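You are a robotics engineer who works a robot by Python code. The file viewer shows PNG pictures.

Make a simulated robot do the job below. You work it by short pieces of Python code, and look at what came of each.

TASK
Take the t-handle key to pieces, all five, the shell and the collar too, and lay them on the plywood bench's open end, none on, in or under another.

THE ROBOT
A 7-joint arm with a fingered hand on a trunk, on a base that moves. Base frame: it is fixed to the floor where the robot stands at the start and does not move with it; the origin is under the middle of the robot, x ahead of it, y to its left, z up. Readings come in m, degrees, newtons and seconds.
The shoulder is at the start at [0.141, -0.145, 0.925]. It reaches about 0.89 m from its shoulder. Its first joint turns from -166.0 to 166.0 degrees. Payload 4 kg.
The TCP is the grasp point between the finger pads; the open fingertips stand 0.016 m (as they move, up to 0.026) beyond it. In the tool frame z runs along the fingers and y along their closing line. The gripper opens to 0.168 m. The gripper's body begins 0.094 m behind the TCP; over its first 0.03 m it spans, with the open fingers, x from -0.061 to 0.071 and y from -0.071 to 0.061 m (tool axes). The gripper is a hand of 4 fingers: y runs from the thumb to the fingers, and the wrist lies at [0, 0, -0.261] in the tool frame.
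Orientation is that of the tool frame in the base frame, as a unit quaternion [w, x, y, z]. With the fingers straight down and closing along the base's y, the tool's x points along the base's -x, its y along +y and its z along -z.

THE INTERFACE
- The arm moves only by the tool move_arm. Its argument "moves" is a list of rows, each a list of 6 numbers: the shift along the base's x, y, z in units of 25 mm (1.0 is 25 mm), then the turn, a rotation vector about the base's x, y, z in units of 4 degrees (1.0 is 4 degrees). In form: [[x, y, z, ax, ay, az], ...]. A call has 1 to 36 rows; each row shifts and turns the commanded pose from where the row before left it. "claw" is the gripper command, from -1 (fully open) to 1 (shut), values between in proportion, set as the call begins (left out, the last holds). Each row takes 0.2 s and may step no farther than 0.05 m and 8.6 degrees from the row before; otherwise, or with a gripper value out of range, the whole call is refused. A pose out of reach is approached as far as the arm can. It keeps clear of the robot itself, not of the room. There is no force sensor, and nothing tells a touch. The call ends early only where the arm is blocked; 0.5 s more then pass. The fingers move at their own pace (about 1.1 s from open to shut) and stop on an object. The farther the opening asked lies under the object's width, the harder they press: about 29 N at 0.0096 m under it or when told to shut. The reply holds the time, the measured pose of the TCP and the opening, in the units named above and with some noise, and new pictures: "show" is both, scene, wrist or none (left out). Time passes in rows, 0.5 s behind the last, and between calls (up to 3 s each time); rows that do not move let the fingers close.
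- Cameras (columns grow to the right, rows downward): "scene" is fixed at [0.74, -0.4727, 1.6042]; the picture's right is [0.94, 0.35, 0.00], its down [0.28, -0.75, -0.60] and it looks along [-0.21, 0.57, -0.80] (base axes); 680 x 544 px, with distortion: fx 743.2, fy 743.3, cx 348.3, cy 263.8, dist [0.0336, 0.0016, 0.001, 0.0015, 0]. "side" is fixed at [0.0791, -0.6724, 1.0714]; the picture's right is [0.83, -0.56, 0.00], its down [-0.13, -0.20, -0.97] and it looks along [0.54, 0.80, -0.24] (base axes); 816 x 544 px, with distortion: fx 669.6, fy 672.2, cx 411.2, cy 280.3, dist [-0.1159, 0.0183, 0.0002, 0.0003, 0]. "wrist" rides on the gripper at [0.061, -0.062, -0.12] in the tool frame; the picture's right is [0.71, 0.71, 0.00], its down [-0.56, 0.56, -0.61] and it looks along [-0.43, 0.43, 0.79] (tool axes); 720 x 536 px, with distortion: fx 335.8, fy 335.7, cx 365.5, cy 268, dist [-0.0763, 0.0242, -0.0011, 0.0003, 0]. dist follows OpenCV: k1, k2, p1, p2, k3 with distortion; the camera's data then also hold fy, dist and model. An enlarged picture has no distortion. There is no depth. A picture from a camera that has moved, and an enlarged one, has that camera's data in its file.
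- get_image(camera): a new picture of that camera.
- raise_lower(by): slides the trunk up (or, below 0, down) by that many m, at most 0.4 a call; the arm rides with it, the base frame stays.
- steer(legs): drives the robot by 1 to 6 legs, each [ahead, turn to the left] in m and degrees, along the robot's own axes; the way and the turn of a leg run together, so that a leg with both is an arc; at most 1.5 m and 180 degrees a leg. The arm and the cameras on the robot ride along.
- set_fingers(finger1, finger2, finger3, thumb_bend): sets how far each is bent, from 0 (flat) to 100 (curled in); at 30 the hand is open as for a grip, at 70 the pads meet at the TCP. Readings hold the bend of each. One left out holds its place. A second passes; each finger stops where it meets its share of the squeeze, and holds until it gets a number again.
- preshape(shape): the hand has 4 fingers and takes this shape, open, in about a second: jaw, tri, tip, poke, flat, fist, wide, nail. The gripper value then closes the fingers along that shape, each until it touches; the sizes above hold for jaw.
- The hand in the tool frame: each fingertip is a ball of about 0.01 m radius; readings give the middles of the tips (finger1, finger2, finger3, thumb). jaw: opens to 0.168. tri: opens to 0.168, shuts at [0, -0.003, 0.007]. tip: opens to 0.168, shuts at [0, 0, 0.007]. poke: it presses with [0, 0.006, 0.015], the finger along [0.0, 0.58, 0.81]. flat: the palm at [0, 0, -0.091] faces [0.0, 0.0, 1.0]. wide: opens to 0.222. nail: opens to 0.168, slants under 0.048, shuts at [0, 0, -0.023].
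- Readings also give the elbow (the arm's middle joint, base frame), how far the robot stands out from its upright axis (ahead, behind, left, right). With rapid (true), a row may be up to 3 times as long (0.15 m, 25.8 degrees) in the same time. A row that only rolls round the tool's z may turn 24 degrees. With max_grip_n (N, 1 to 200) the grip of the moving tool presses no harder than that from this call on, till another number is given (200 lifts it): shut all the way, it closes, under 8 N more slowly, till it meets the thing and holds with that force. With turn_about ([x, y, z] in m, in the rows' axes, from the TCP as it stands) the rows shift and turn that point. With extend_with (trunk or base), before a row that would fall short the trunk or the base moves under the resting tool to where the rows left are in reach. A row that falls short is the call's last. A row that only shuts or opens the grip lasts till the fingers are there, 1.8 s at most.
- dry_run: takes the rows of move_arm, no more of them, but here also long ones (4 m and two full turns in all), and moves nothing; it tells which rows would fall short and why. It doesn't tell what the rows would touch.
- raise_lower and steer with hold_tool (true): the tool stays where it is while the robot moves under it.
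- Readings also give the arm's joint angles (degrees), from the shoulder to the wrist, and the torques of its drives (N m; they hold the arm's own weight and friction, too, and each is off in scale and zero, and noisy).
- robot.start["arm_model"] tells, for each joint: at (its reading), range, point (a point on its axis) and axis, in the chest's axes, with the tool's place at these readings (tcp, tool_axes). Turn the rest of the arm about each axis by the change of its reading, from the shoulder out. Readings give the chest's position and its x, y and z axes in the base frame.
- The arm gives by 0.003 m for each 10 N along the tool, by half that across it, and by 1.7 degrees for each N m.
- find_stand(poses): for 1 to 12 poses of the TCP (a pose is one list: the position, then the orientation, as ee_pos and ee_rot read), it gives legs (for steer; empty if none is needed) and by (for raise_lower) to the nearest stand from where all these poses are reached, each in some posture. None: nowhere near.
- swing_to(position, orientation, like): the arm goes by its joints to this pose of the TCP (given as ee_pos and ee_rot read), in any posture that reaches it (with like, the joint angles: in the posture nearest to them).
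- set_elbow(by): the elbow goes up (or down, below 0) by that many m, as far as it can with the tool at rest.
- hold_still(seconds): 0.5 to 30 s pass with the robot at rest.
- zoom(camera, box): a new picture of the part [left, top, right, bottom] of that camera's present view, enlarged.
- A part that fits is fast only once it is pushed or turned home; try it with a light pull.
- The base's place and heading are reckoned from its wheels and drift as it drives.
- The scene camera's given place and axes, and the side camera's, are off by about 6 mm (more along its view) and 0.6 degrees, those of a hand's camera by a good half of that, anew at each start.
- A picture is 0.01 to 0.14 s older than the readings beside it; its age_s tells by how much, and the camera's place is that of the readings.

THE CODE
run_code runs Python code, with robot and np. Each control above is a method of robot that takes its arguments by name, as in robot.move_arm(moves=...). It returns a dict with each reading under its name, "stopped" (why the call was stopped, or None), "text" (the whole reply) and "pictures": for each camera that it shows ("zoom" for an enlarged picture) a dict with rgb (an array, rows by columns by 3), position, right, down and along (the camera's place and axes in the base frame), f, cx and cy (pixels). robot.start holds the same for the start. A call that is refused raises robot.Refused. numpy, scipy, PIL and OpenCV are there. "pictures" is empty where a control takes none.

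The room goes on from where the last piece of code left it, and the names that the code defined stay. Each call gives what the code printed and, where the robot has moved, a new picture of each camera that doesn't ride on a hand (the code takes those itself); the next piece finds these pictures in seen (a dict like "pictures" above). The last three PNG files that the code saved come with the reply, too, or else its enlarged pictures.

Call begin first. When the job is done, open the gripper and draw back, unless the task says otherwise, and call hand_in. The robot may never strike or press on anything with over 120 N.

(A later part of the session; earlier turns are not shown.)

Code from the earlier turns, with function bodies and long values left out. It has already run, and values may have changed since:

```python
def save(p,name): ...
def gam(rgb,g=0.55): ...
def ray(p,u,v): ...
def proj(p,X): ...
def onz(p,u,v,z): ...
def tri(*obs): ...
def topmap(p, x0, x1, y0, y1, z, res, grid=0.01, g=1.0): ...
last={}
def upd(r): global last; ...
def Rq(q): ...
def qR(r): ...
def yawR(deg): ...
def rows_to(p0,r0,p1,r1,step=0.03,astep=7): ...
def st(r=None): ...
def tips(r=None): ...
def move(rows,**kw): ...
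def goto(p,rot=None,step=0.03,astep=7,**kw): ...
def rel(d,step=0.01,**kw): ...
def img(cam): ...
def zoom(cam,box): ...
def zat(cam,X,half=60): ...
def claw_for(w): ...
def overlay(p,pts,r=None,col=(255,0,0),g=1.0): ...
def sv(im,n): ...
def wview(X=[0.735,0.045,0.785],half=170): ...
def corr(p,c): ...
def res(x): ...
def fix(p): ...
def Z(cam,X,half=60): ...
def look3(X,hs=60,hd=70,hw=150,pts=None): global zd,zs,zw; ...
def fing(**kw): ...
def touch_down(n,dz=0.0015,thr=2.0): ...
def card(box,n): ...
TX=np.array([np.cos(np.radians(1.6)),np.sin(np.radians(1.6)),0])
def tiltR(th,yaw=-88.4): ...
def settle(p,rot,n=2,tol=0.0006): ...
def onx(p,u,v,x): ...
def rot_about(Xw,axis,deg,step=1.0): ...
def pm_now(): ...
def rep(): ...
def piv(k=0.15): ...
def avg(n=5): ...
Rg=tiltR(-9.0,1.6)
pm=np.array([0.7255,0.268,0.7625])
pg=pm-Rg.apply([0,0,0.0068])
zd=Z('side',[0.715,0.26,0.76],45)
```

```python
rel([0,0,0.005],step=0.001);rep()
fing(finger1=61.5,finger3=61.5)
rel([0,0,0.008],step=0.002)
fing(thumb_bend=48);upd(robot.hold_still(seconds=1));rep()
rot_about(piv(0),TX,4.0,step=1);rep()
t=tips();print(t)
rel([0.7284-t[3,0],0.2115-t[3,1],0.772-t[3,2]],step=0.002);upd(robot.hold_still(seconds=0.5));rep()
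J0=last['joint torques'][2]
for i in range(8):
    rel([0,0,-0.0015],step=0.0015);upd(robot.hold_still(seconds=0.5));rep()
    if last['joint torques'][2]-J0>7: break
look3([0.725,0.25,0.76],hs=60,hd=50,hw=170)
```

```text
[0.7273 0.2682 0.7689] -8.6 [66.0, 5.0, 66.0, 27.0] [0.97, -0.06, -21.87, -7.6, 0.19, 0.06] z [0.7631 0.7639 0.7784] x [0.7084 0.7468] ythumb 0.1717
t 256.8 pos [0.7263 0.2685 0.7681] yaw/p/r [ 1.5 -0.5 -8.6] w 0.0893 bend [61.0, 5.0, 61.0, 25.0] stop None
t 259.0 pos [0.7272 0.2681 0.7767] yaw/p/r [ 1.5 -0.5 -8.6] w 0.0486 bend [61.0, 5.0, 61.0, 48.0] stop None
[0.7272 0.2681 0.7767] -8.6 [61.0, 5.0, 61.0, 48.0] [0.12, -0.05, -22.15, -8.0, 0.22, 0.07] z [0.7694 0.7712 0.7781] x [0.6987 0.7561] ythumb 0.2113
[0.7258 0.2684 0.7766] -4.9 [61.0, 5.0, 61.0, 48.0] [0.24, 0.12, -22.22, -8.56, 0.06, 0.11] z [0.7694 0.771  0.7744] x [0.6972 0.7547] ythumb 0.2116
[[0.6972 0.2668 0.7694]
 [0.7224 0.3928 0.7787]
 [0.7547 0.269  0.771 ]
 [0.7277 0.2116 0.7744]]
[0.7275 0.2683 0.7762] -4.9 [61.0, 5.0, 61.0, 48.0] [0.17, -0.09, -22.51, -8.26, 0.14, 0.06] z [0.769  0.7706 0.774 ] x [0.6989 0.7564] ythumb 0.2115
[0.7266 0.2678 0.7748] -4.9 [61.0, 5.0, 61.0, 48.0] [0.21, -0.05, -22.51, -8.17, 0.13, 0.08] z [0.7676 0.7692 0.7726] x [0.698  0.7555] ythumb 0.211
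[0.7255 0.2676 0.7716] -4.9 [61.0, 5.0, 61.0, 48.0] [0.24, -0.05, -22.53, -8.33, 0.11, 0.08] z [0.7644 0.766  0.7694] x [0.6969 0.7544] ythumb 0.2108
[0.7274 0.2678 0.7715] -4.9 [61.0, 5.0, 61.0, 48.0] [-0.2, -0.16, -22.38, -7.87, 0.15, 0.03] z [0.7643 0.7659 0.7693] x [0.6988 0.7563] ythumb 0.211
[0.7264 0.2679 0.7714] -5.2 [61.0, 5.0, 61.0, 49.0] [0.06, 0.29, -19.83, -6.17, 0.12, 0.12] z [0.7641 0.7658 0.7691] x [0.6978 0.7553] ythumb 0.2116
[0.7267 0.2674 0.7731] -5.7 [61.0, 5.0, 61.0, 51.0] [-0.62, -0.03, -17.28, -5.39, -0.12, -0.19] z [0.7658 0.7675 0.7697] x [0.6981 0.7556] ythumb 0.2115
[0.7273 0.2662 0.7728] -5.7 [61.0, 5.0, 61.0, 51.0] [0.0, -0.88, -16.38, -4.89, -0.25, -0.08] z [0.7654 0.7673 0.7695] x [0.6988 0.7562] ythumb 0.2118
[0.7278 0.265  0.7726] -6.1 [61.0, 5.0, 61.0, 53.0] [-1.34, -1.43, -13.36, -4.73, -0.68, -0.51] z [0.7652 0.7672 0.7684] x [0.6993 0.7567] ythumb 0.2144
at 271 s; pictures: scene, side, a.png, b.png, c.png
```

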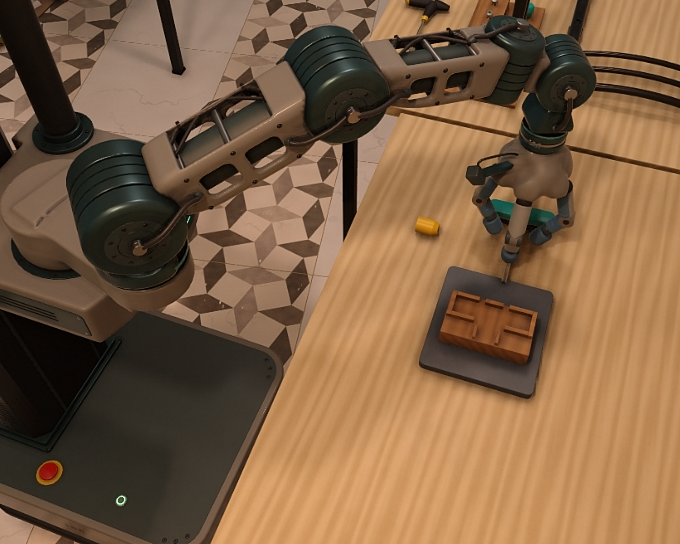

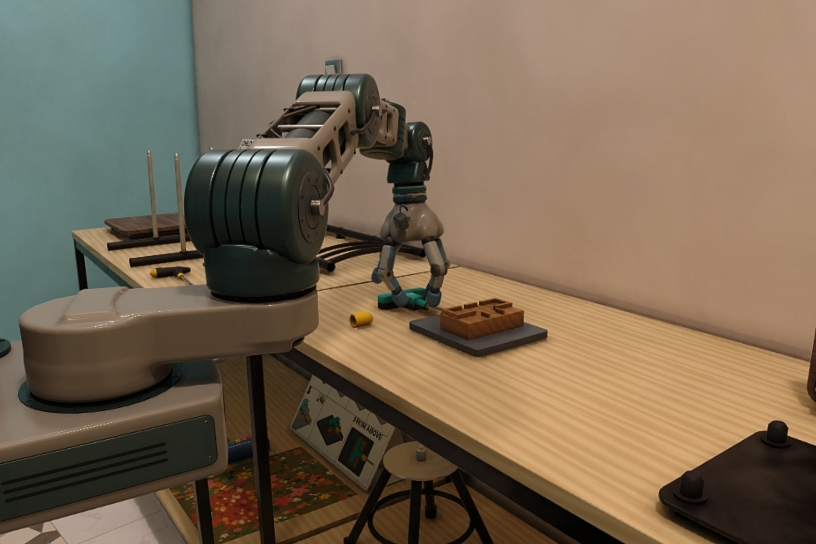

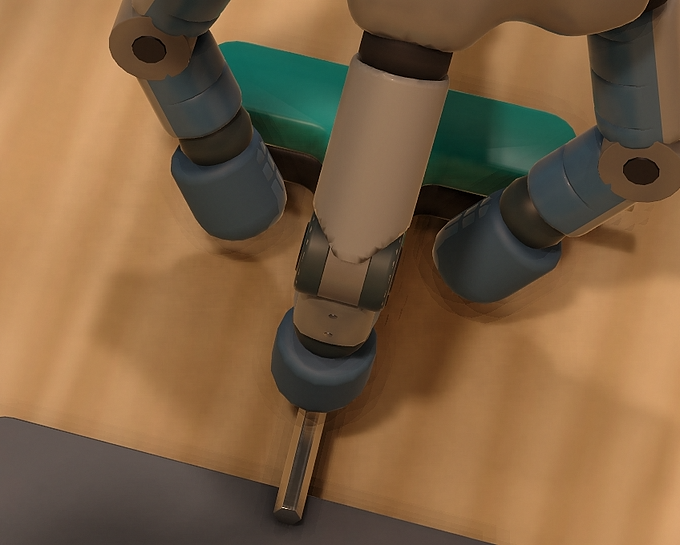

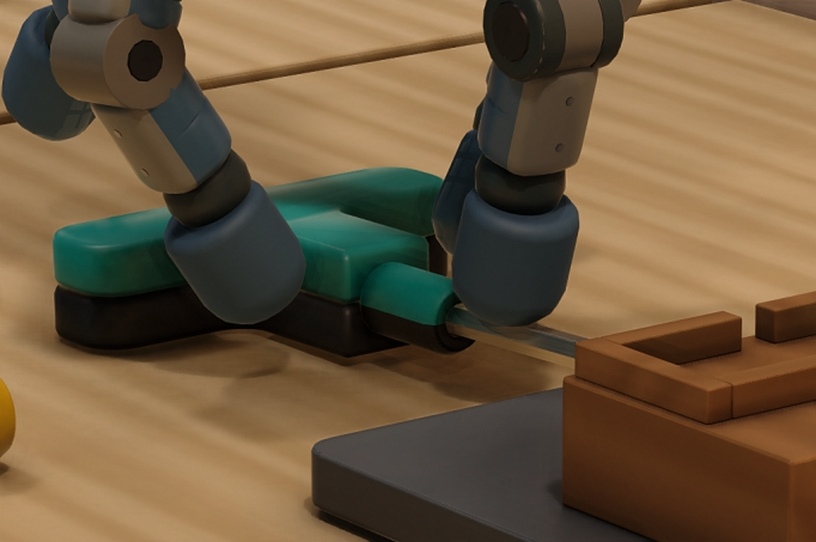

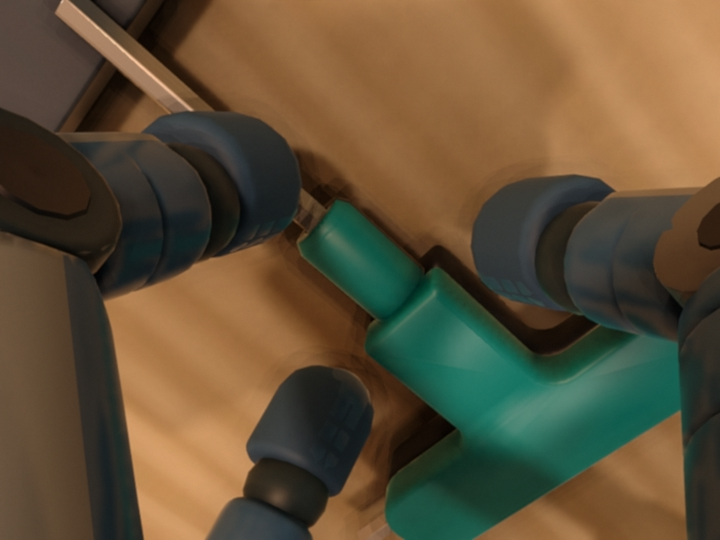

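```python
rot_about(tips()[3],TX,-2.8,step=0.7);upd(robot.hold_still(seconds=0.5));rep()
fing(finger1=64,finger3=64)
fing(finger1=80,finger3=80);upd(robot.hold_still(seconds=0.5));rep()
look3([0.725,0.25,0.76],hs=60,hd=50,hw=170)
```

```text
[0.7263 0.2675 0.7684] -8.1 [61.0, 5.0, 61.0, 54.0] [-1.4, -0.4, -14.7, -4.04, -0.36, -0.24] z [0.761  0.763  0.7678] x [0.6978 0.7552] ythumb 0.2217
t 274.3 pos [0.7263 0.2675 0.7683] yaw/p/r [ 1.5 -0.6 -8.1] w 0.0352 bend [64.0, 5.0, 64.0, 54.0] stop None
t 275.2 pos [0.7262 0.2676 0.7682] yaw/p/r [ 1.7 -0.6 -8.3] w 0.0337 bend [66.0, 5.0, 66.0, 54.0] stop None
[0.7262 0.2676 0.7682] -8.3 [66.0, 5.0, 66.0, 54.0] [-1.11, -0.84, -14.37, -4.29, -0.43, -0.09] z [0.7631 0.7616 0.7677] x [0.7076 0.7453] ythumb 0.2218
at 276 s; pictures: scene, side, a.png, b.png, c.png
```

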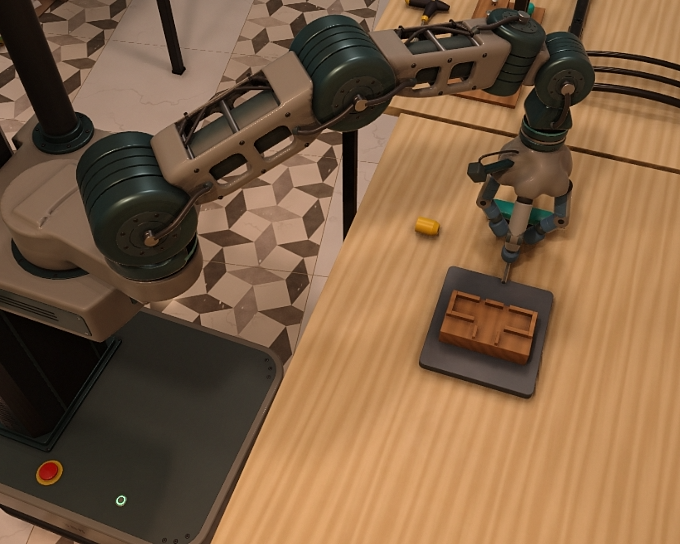

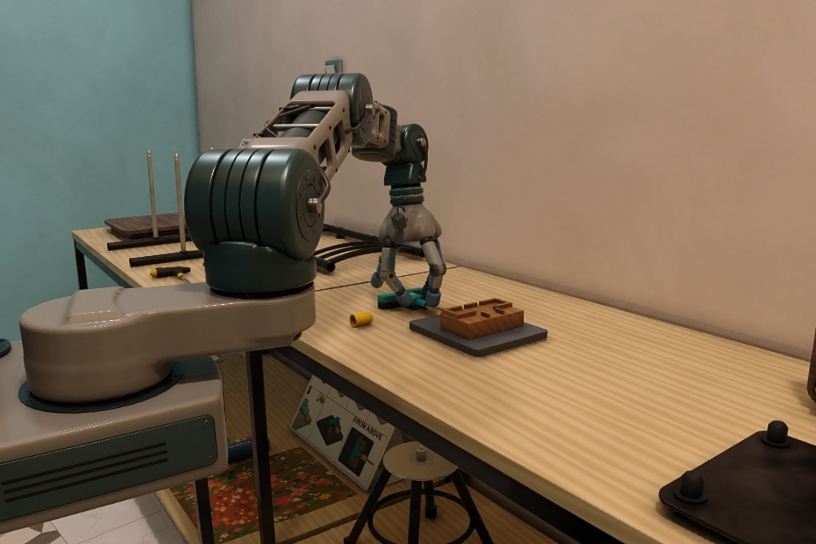

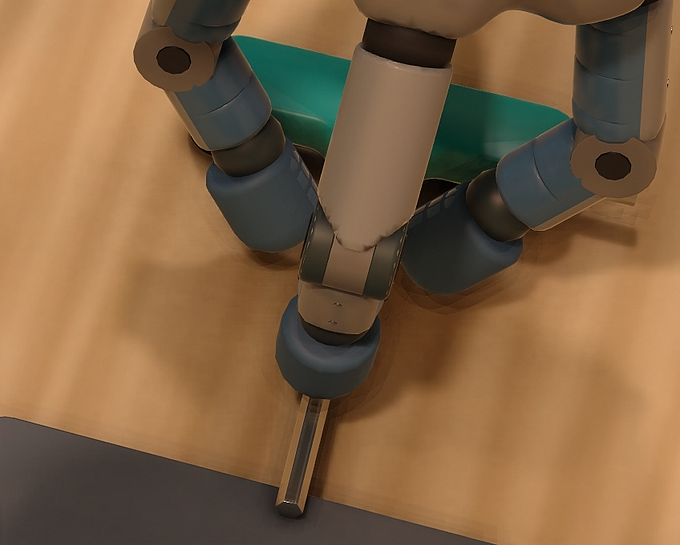

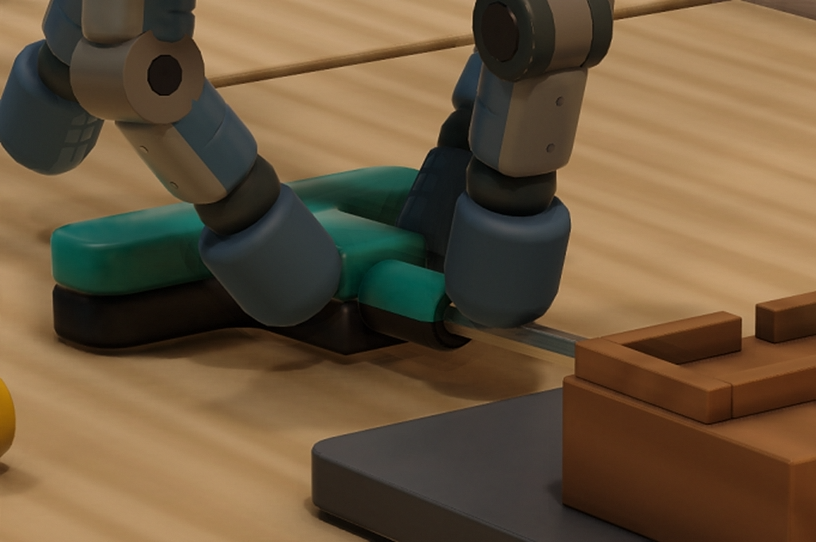

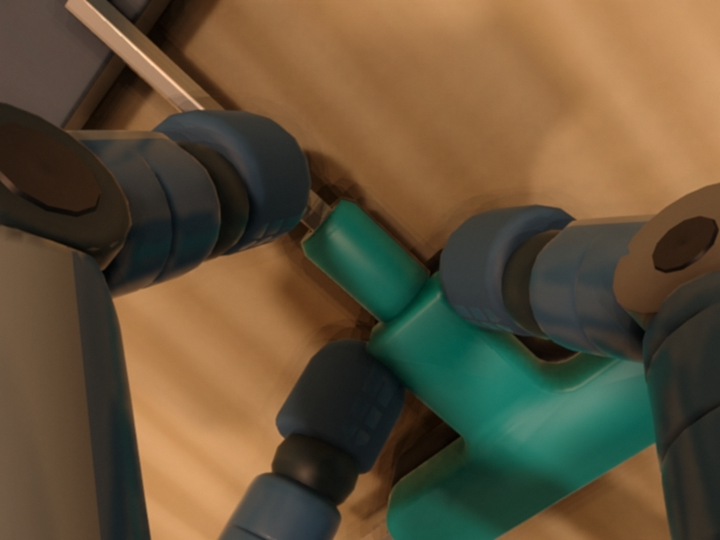

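```python
for i in range(2):
    rot_about([0.729,0.185,0.758],TX,1.0,step=0.5);upd(robot.hold_still(seconds=0.5));rep()
look3([0.725,0.25,0.76],hs=60,hd=50,hw=170)
```

```text
[0.7263 0.2674 0.7689] -7.6 [66.0, 5.0, 66.0, 54.0] [-0.58, -0.45, -16.4, -5.38, -0.22, -0.14] z [0.7638 0.7622 0.7678] x [0.7077 0.7453] ythumb 0.2216
[0.7271 0.2673 0.7689] -6.3 [66.0, 5.0, 66.0, 54.0] [0.34, -0.34, -15.58, -5.53, -0.29, -0.31] z [0.7638 0.7622 0.7668] x [0.7084 0.7461] ythumb 0.2215
at 278 s; pictures: scene, side, a.png, b.png, c.png
```

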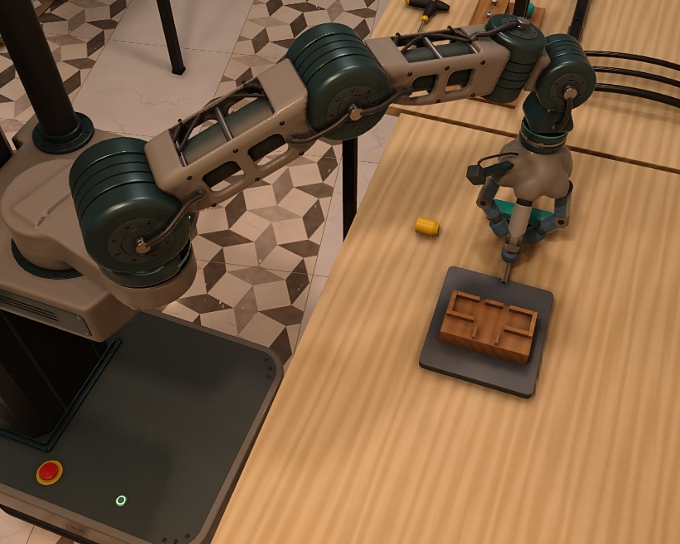

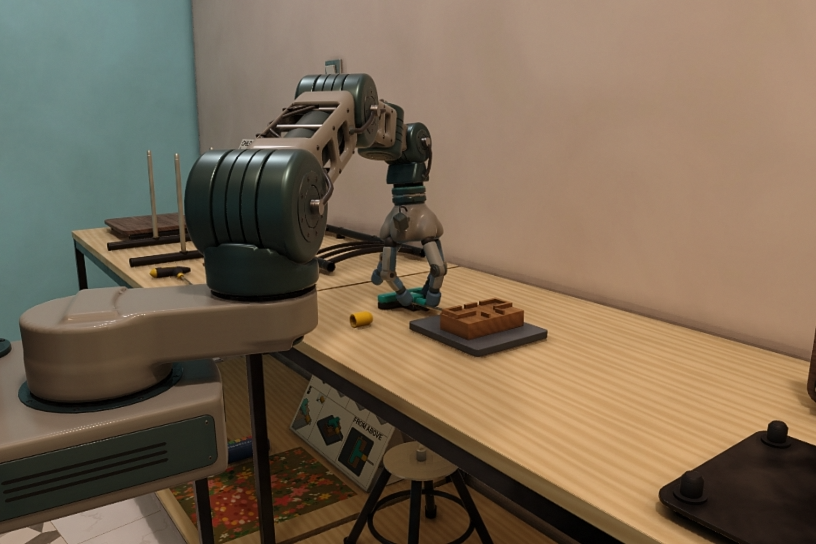

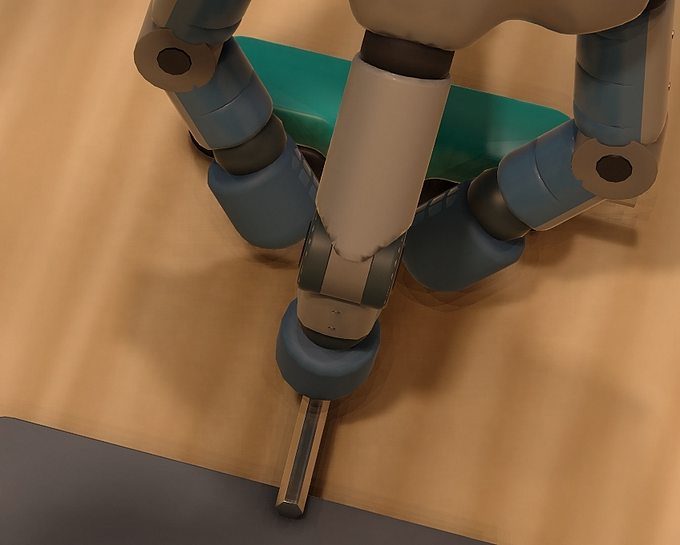

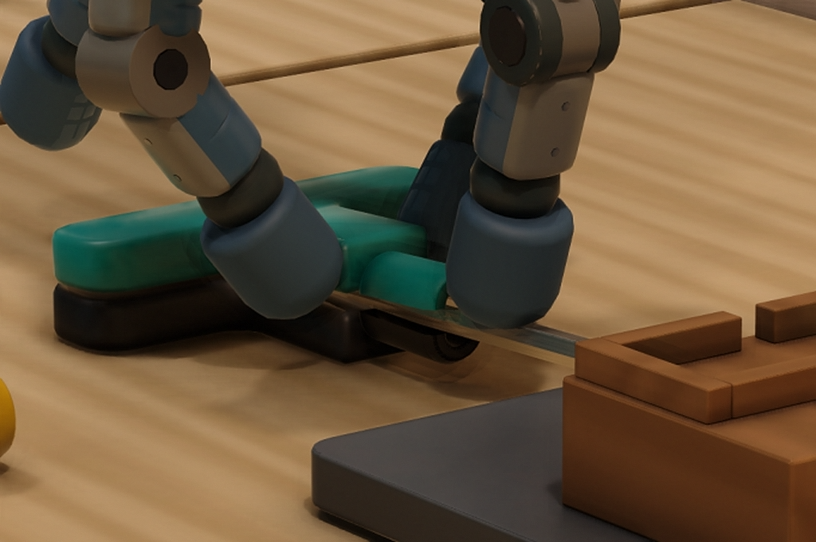

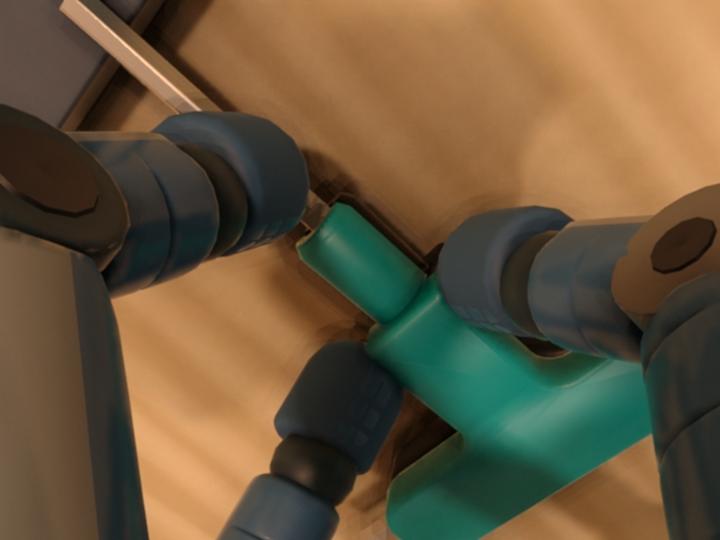

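```python
for i in range(2):
    rot_about([0.728,0.205,0.760],TX,2.0,step=0.5);upd(robot.hold_still(seconds=0.5));rep()
    save(Z('side',[0.725,0.26,0.76],50),'ab'[i]+'.png')
save(Z('wrist',[0.725,0.27,0.76],200),'c.png')
```

```text
[0.7272 0.2669 0.7728] -4.2 [66.0, 5.0, 66.0, 54.0] [0.59, 0.05, -16.98, -5.49, -0.05, 0.01] z [0.7677 0.7661 0.7685] x [0.7085 0.7462] ythumb 0.2219
[0.7286 0.2663 0.7737] -2.2 [66.0, 5.0, 66.0, 54.0] [-0.13, -0.2, -18.36, -6.77, -0.23, -0.43] z [0.7687 0.7669 0.7688] x [0.7099 0.7476] ythumb 0.2223
at 281 s; pictures: scene, side, a.png, b.png, c.png
```

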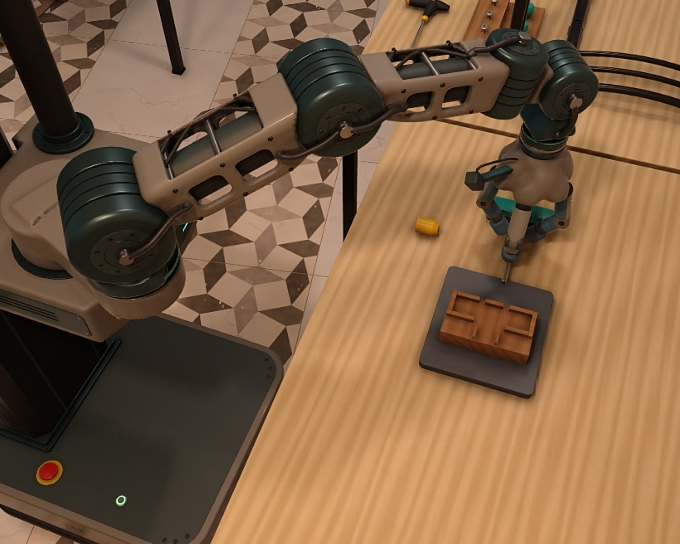

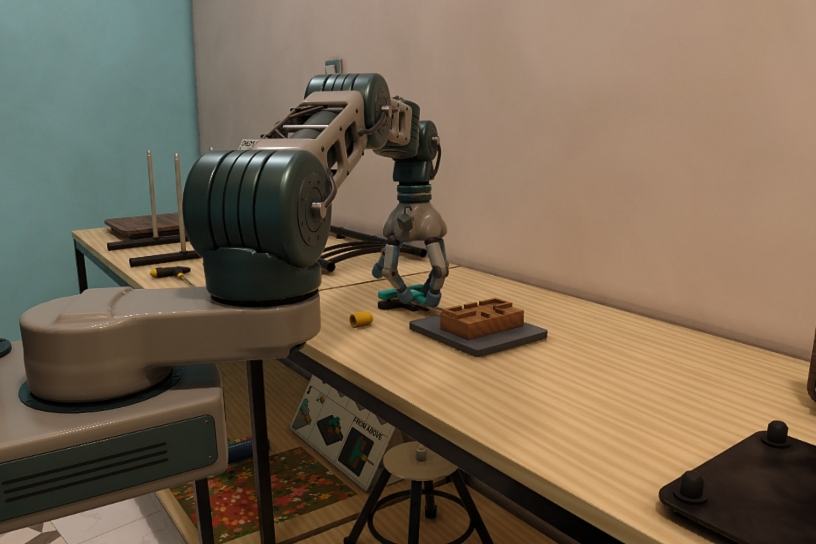

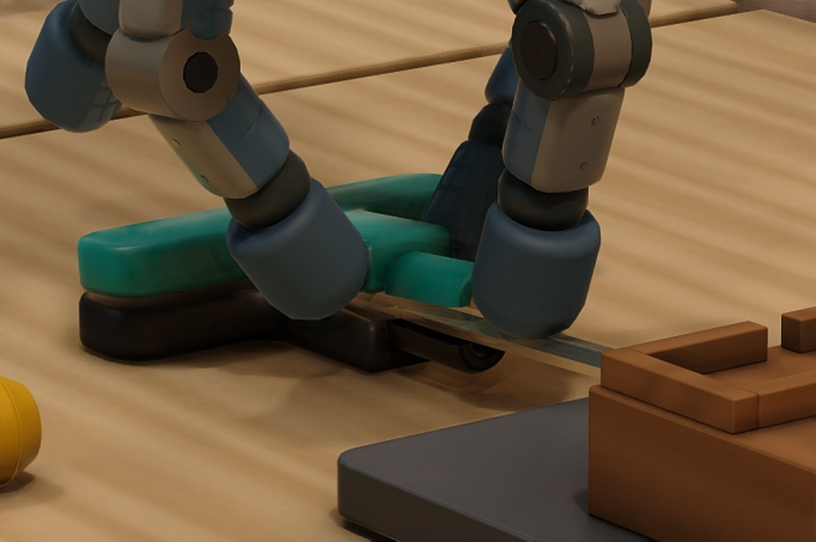

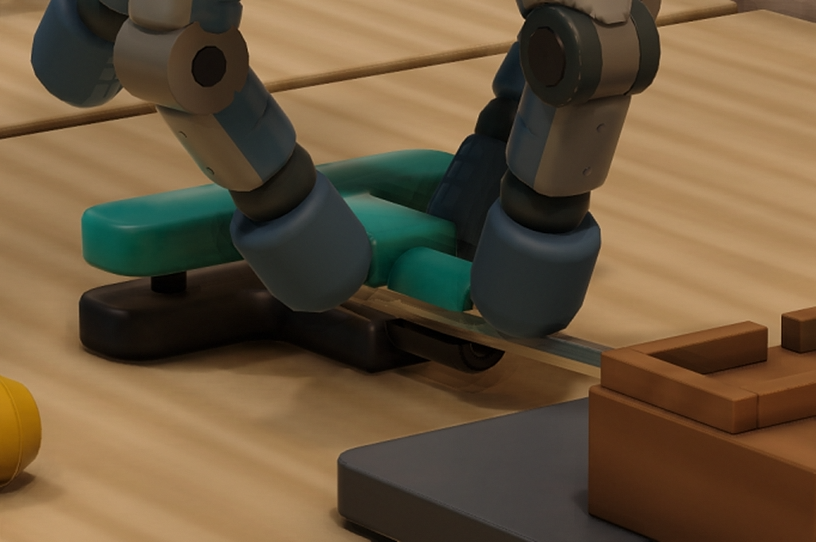

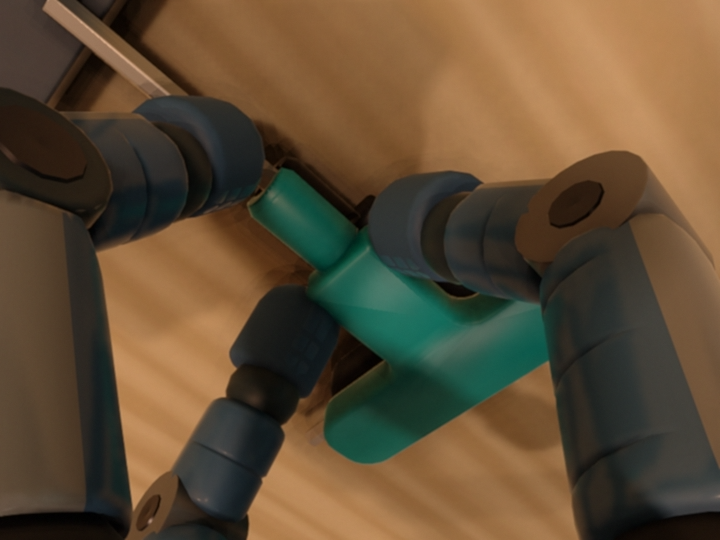

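```python
rel([0,0,0.010],step=0.001);upd(robot.hold_still(seconds=0.5));rep()
save(Z('side',[0.725,0.26,0.76],50),'a.png')
rel([0,0,0.012],step=0.002);upd(robot.hold_still(seconds=0.5));rep()
save(Z('side',[0.725,0.26,0.77],55),'b.png')
save(Z('wrist',[0.725,0.27,0.76],200),'c.png')
```

```text
[0.7272 0.2658 0.7783] -1.7 [66.0, 5.0, 66.0, 55.0] [0.17, -0.04, -22.84, -8.57, 0.02, 0.03] z [0.7733 0.7715 0.7714] x [0.7085 0.7462] ythumb 0.2226
[0.7273 0.2664 0.7915] -1.7 [66.0, 5.0, 66.0, 55.0] [0.17, -0.09, -22.64, -8.63, 0.08, 0.03] z [0.7865 0.7847 0.7846] x [0.7086 0.7463] ythumb 0.2232
at 286 s; pictures: scene, side, a.png, b.png, c.png
```

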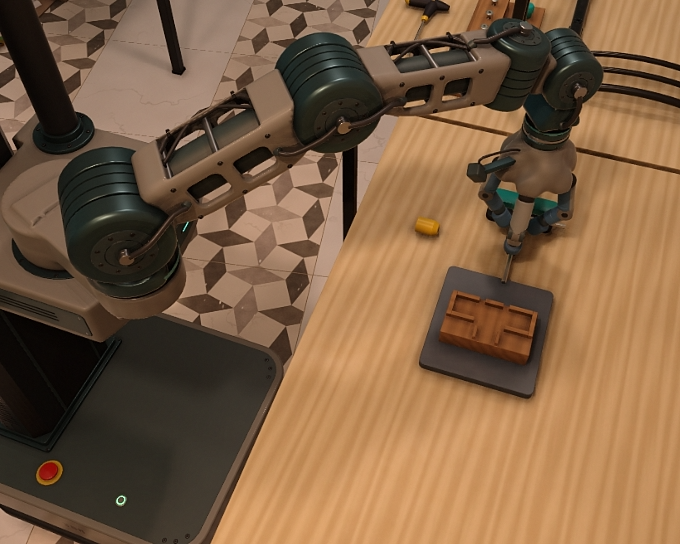

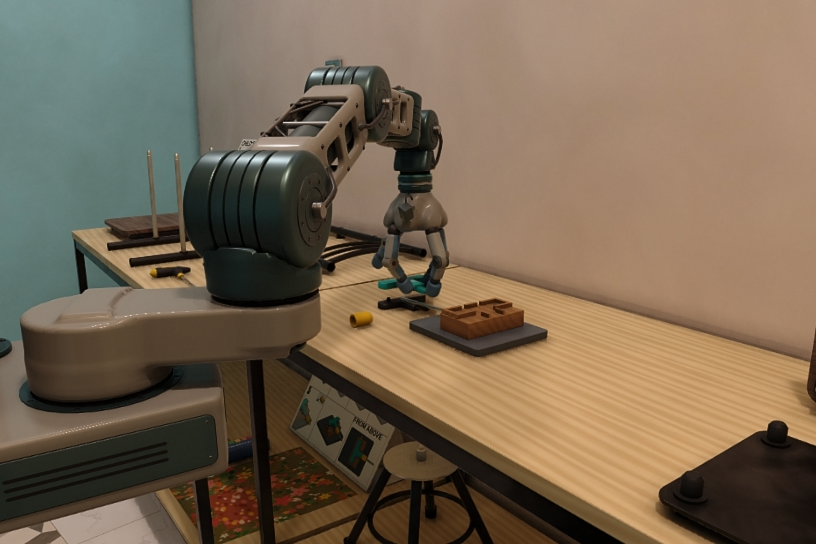

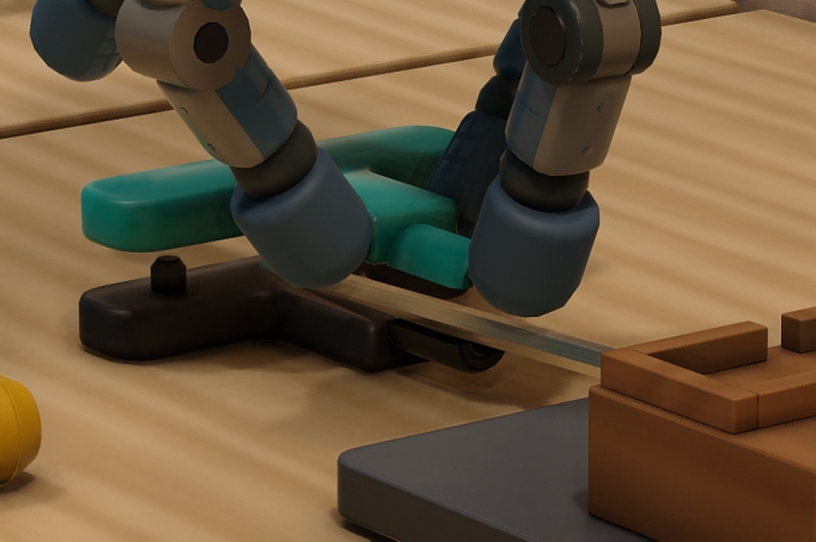

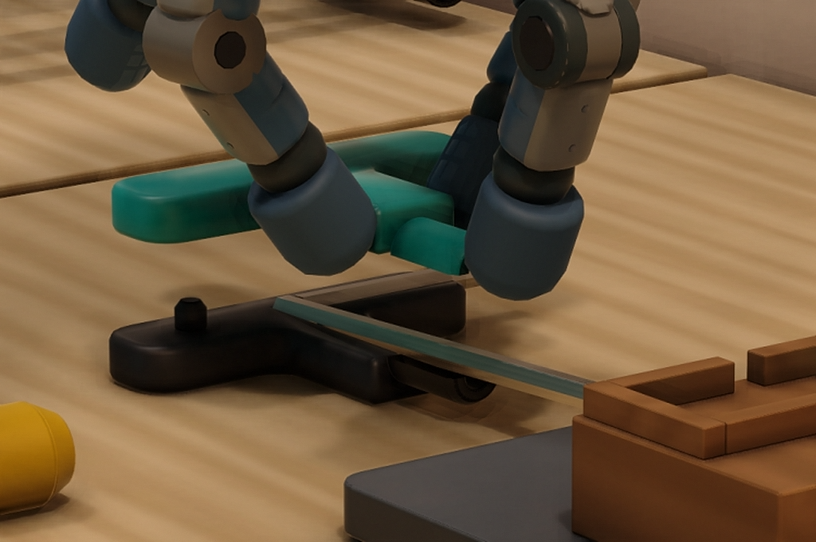

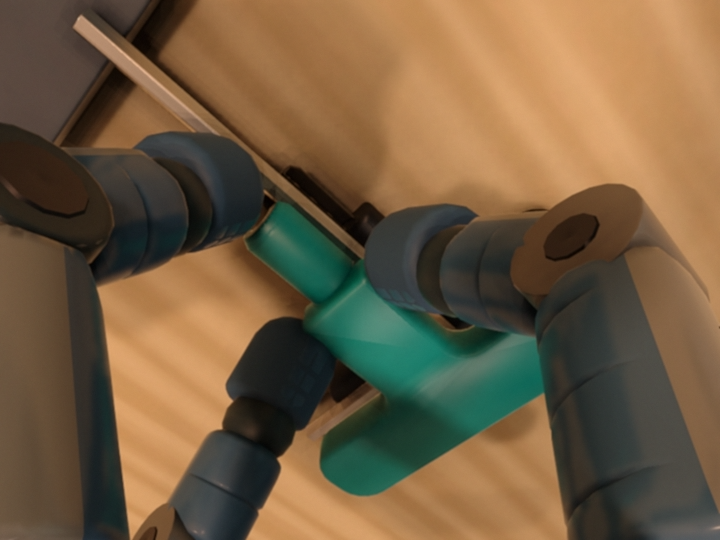

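```python
rel([0,0,0.04],step=0.008)
rot_about(piv(0),TX,-2.5)
p=np.array(last['ee_pos'])
rel([0.612-p[0],0.33-p[1],0],step=0.012);upd(robot.hold_still(seconds=0.5));rep()
p=np.array(last['ee_pos'])
rel([0,0,0.768-p[2]],step=0.008);upd(robot.hold_still(seconds=0.5));rep()
touch_down(8,dz=0.0015,thr=1.5);rep()
save(Z('side',[0.612,0.34,0.755],50),'a.png')
save(Z('scene',[0.66,0.30,0.755],90),'b.png')
save(Z('wrist',[0.612,0.34,0.755],200),'c.png')
```

```text
[0.6135 0.3329 0.8318] -3.9 [66.0, 5.0, 66.0, 55.0] [0.26, -0.09, -21.21, -8.64, 0.02, 0.08] z [0.8268 0.8249 0.8265] x [0.5948 0.6325] ythumb 0.2894
[0.613  0.3313 0.7685] -3.9 [66.0, 5.0, 66.0, 55.0] [0.25, -0.08, -22.07, -8.27, 0.07, 0.08] z [0.7635 0.7616 0.7632] x [0.5943 0.632 ] ythumb 0.2878
[0.6124, 0.3312, 0.7671] [0.06, -0.05, -21.81, -8.05, 0.01, 0.03, 0.01]
[0.6136, 0.3305, 0.7655] [0.2, -0.13, -21.85, -8.0, 0.0, 0.02, 0.03]
[0.6133, 0.3306, 0.7621] [0.08, -0.09, -21.82, -8.06, 0.03, 0.03, 0.02]
[0.6135, 0.3309, 0.7625] [0.1, -0.13, -21.83, -8.0, 0.02, 0.03, 0.02]
[0.6124, 0.3317, 0.7599] [-0.38, 0.18, -21.67, -8.56, 0.01, 0.04, 0.04]
[0.6105, 0.3314, 0.7586] [-0.3, 0.22, -21.57, -8.53, 0.06, 0.03, -0.01]
[0.6116, 0.3332, 0.7577] [-0.06, -0.04, -21.91, -8.01, 0.0, 0.03, 0.03]
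[0.6113, 0.3333, 0.7573] [-0.05, 0.22, -19.39, -7.32, 0.0, -0.21, 0.05]
touch
[0.6113 0.3333 0.7573] -3.8 [66.0, 5.0, 66.0, 55.0] [-0.05, 0.22, -19.39, -7.32, 0.0, -0.21] z [0.7514 0.7504 0.752 ] x [0.5936 0.6303] ythumb 0.2899
at 298 s; pictures: scene, side, a.png, b.png, c.png
```

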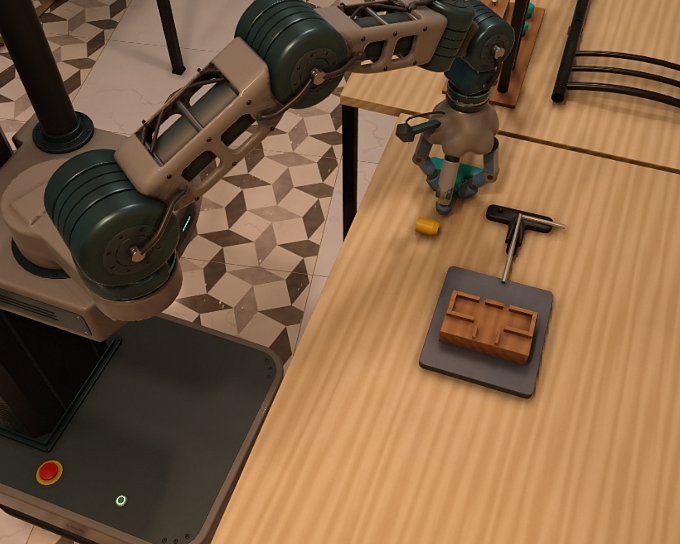

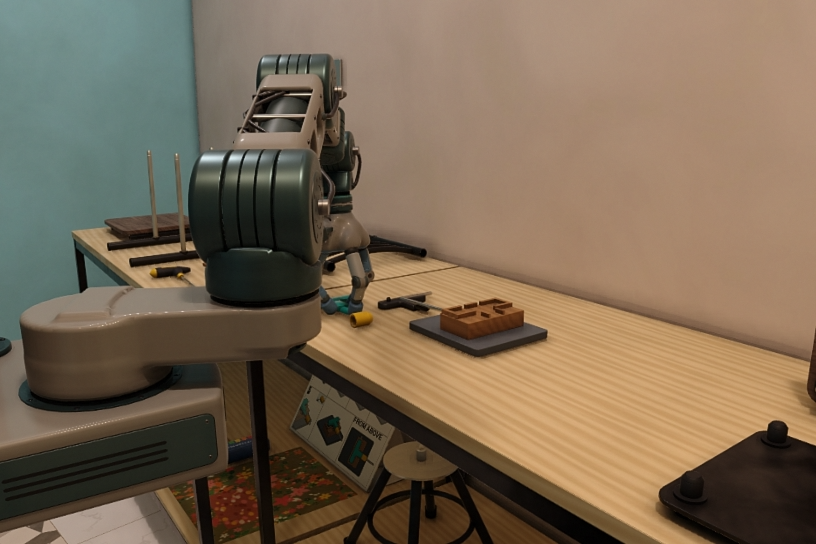

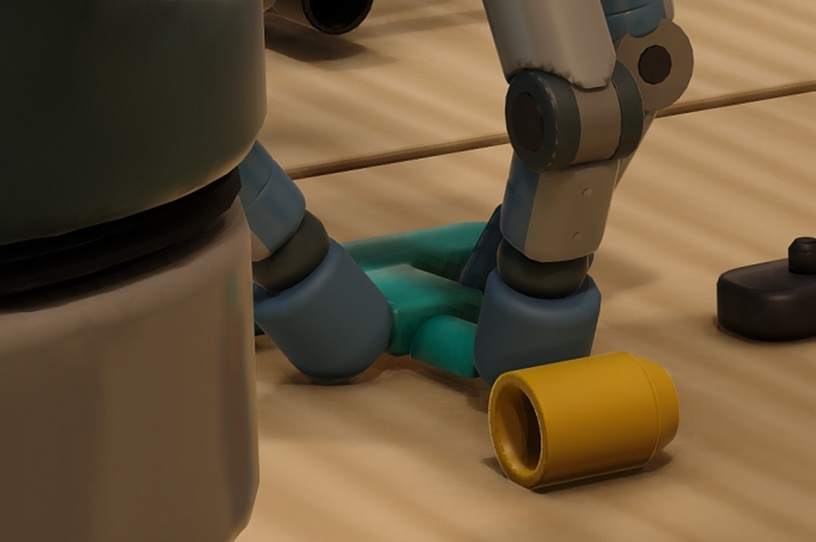

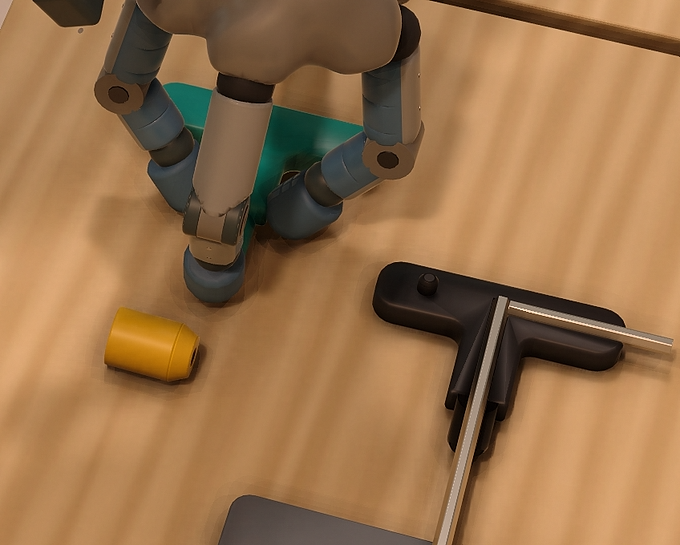

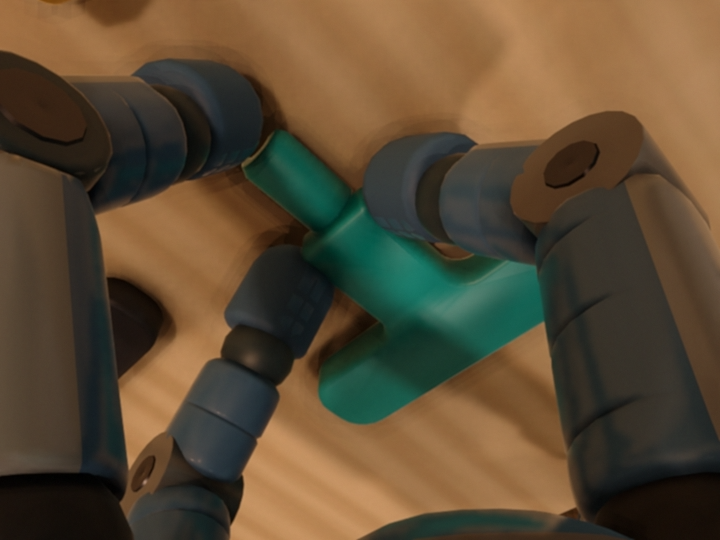

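```python
rel([0,0,0.0025],step=0.0015);rep()
fing(finger1=63,finger3=63,thumb_bend=51)
fing(finger1=60,finger3=60,thumb_bend=49)
rel([0,0,0.025],step=0.005);rel([0,0,0.07],step=0.02)
goto([0.66,0.33,0.93],yawR(1.6),step=0.02);st()
zd=Z('side',[0.725,0.27,0.755],50);sv(gam(zd['rgb'],0.7),'a.png')
zs=Z('scene',[0.725,0.25,0.755],68);sv(gam(zs['rgb'],0.7),'b.png')
sv(topmap(zs,0.66,0.81,0.15,0.33,0.7585,0.0002,0.01,g=0.7),'c.png')
```

```text
[0.6114 0.3333 0.7579] -3.9 [66.0, 5.0, 66.0, 55.0] [-0.02, -0.16, -22.13, -7.94, 0.15, 0.1] z [0.7519 0.7511 0.7526] x [0.5937 0.6304] ythumb 0.2898
t 300.3 pos [0.6111 0.3334 0.7595] yaw/p/r [ 1.4 -0.2 -3.8] w 0.0401 bend [63.0, 5.0, 63.0, 51.0] stop None
t 301.3 pos [0.611  0.3334 0.7594] yaw/p/r [ 1.4 -0.2 -3.8] w 0.0462 bend [60.0, 5.0, 60.0, 49.0] stop None
t 305.5 pos [0.6609 0.3288 0.9297] yaw/p/r [ 1.9 -0.5 -0.2] w 0.0463 bend [60.0, 5.0, 60.0, 49.0] stop None
at 306 s; pictures: scene, side, a.png, b.png, c.png
```

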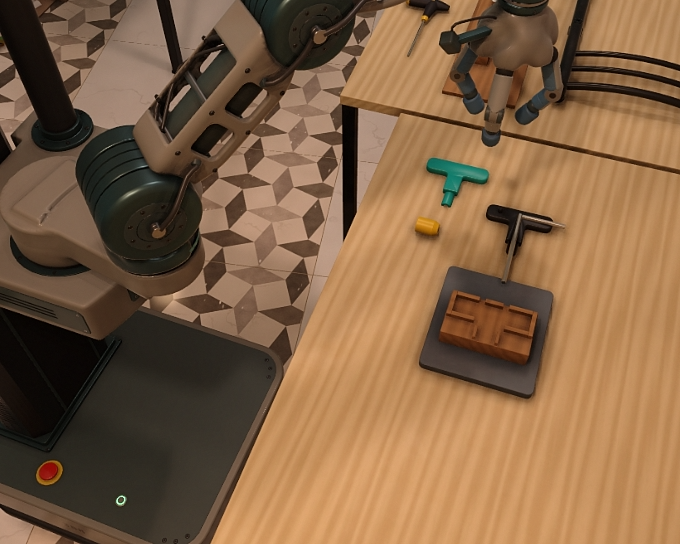

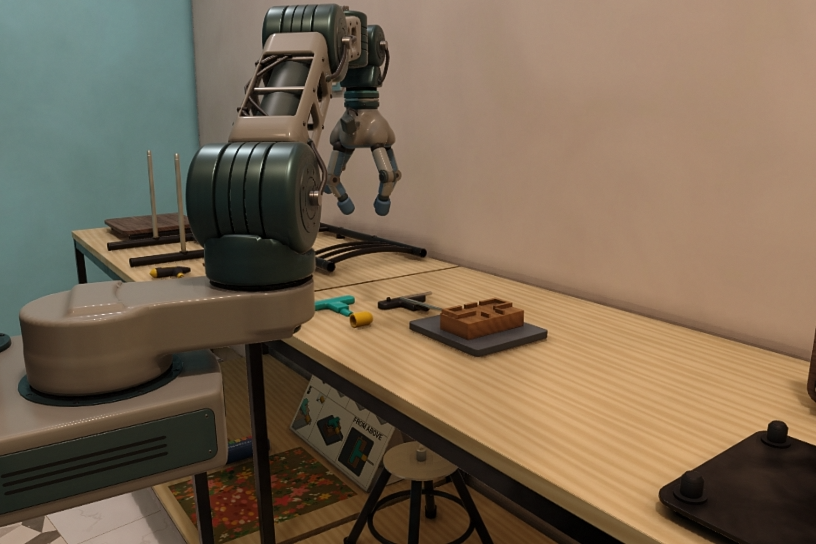

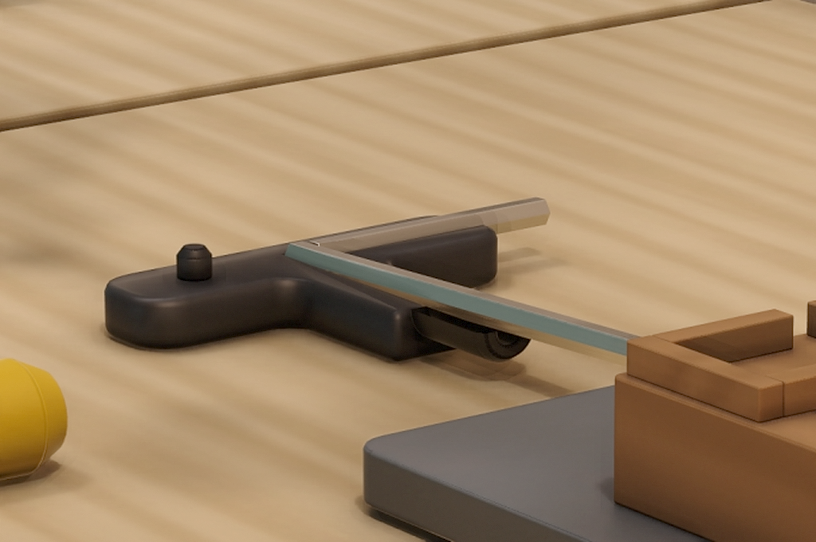

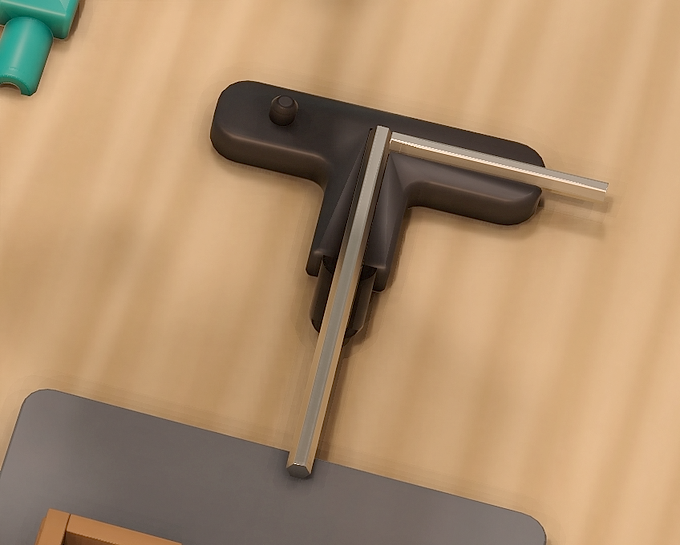

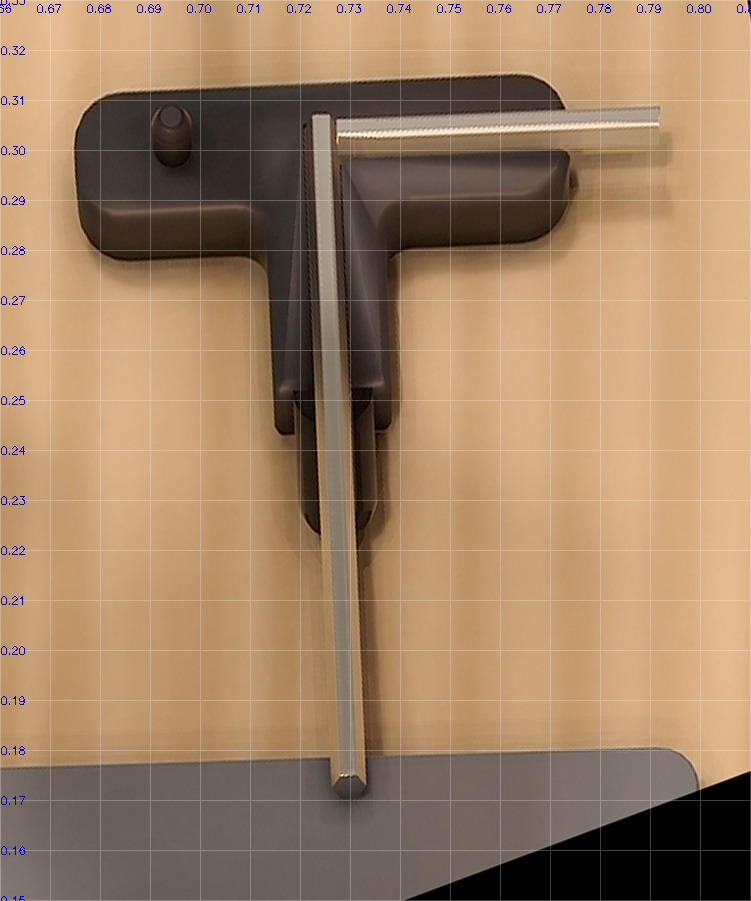

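```python
print('rod rear',tri((zd,293,249),(zs,381,131)),'short tip',tri((zd,544,211),(zs,606,190)))
fing(finger2=0,thumb_bend=0);fing(finger1=62,finger3=62);upd(robot.hold_still(seconds=1));st()
Rg=tiltR(-9.0,2.3)
pm=np.array([0.7284,0.211,0.7587]);pg=pm-Rg.apply([0,0,0.0068])
goto(pg+[0,0,0.10],Rg,step=0.02,astep=4)
goto(pg+[0,0,0.022],Rg,step=0.01);upd(robot.hold_still(seconds=1));st();print(pg);print(tips())
look3([0.725,0.19,0.775],hs=75,hd=75,hw=200)
```

```text
rod rear (array([0.7237, 0.3131, 0.7501]), [0.0003, 0.0003]) short tip (array([0.7927, 0.3138, 0.7488]), [0.0006, 0.0006])
t 306.8 pos [0.6608 0.3291 0.9293] yaw/p/r [ 1.8 -0.5 -0.2] w 0.1143 bend [60.0, 2.0, 60.0, 0.0] stop None
t 307.8 pos [0.6608 0.3291 0.9293] yaw/p/r [ 1.8 -0.5 -0.2] w 0.1142 bend [62.0, 2.0, 62.0, 4.0] stop None
t 308.8 pos [0.6608 0.3291 0.9293] yaw/p/r [ 1.8 -0.5 -0.2] w 0.1142 bend [62.0, 2.0, 62.0, 4.0] stop None
t 314.1 pos [0.7279 0.2121 0.7881] yaw/p/r [ 2.5 -0.3 -8.9] w 0.1142 bend [62.0, 2.0, 62.0, 4.0] stop None
[0.7284 0.2121 0.7654]
[[0.7014 0.2103 0.7801]
 [0.723  0.3387 0.7832]
 [0.7552 0.2124 0.7809]
 [0.7332 0.0905 0.8217]]
at 314 s; pictures: scene, side, a.png, b.png, c.png
```

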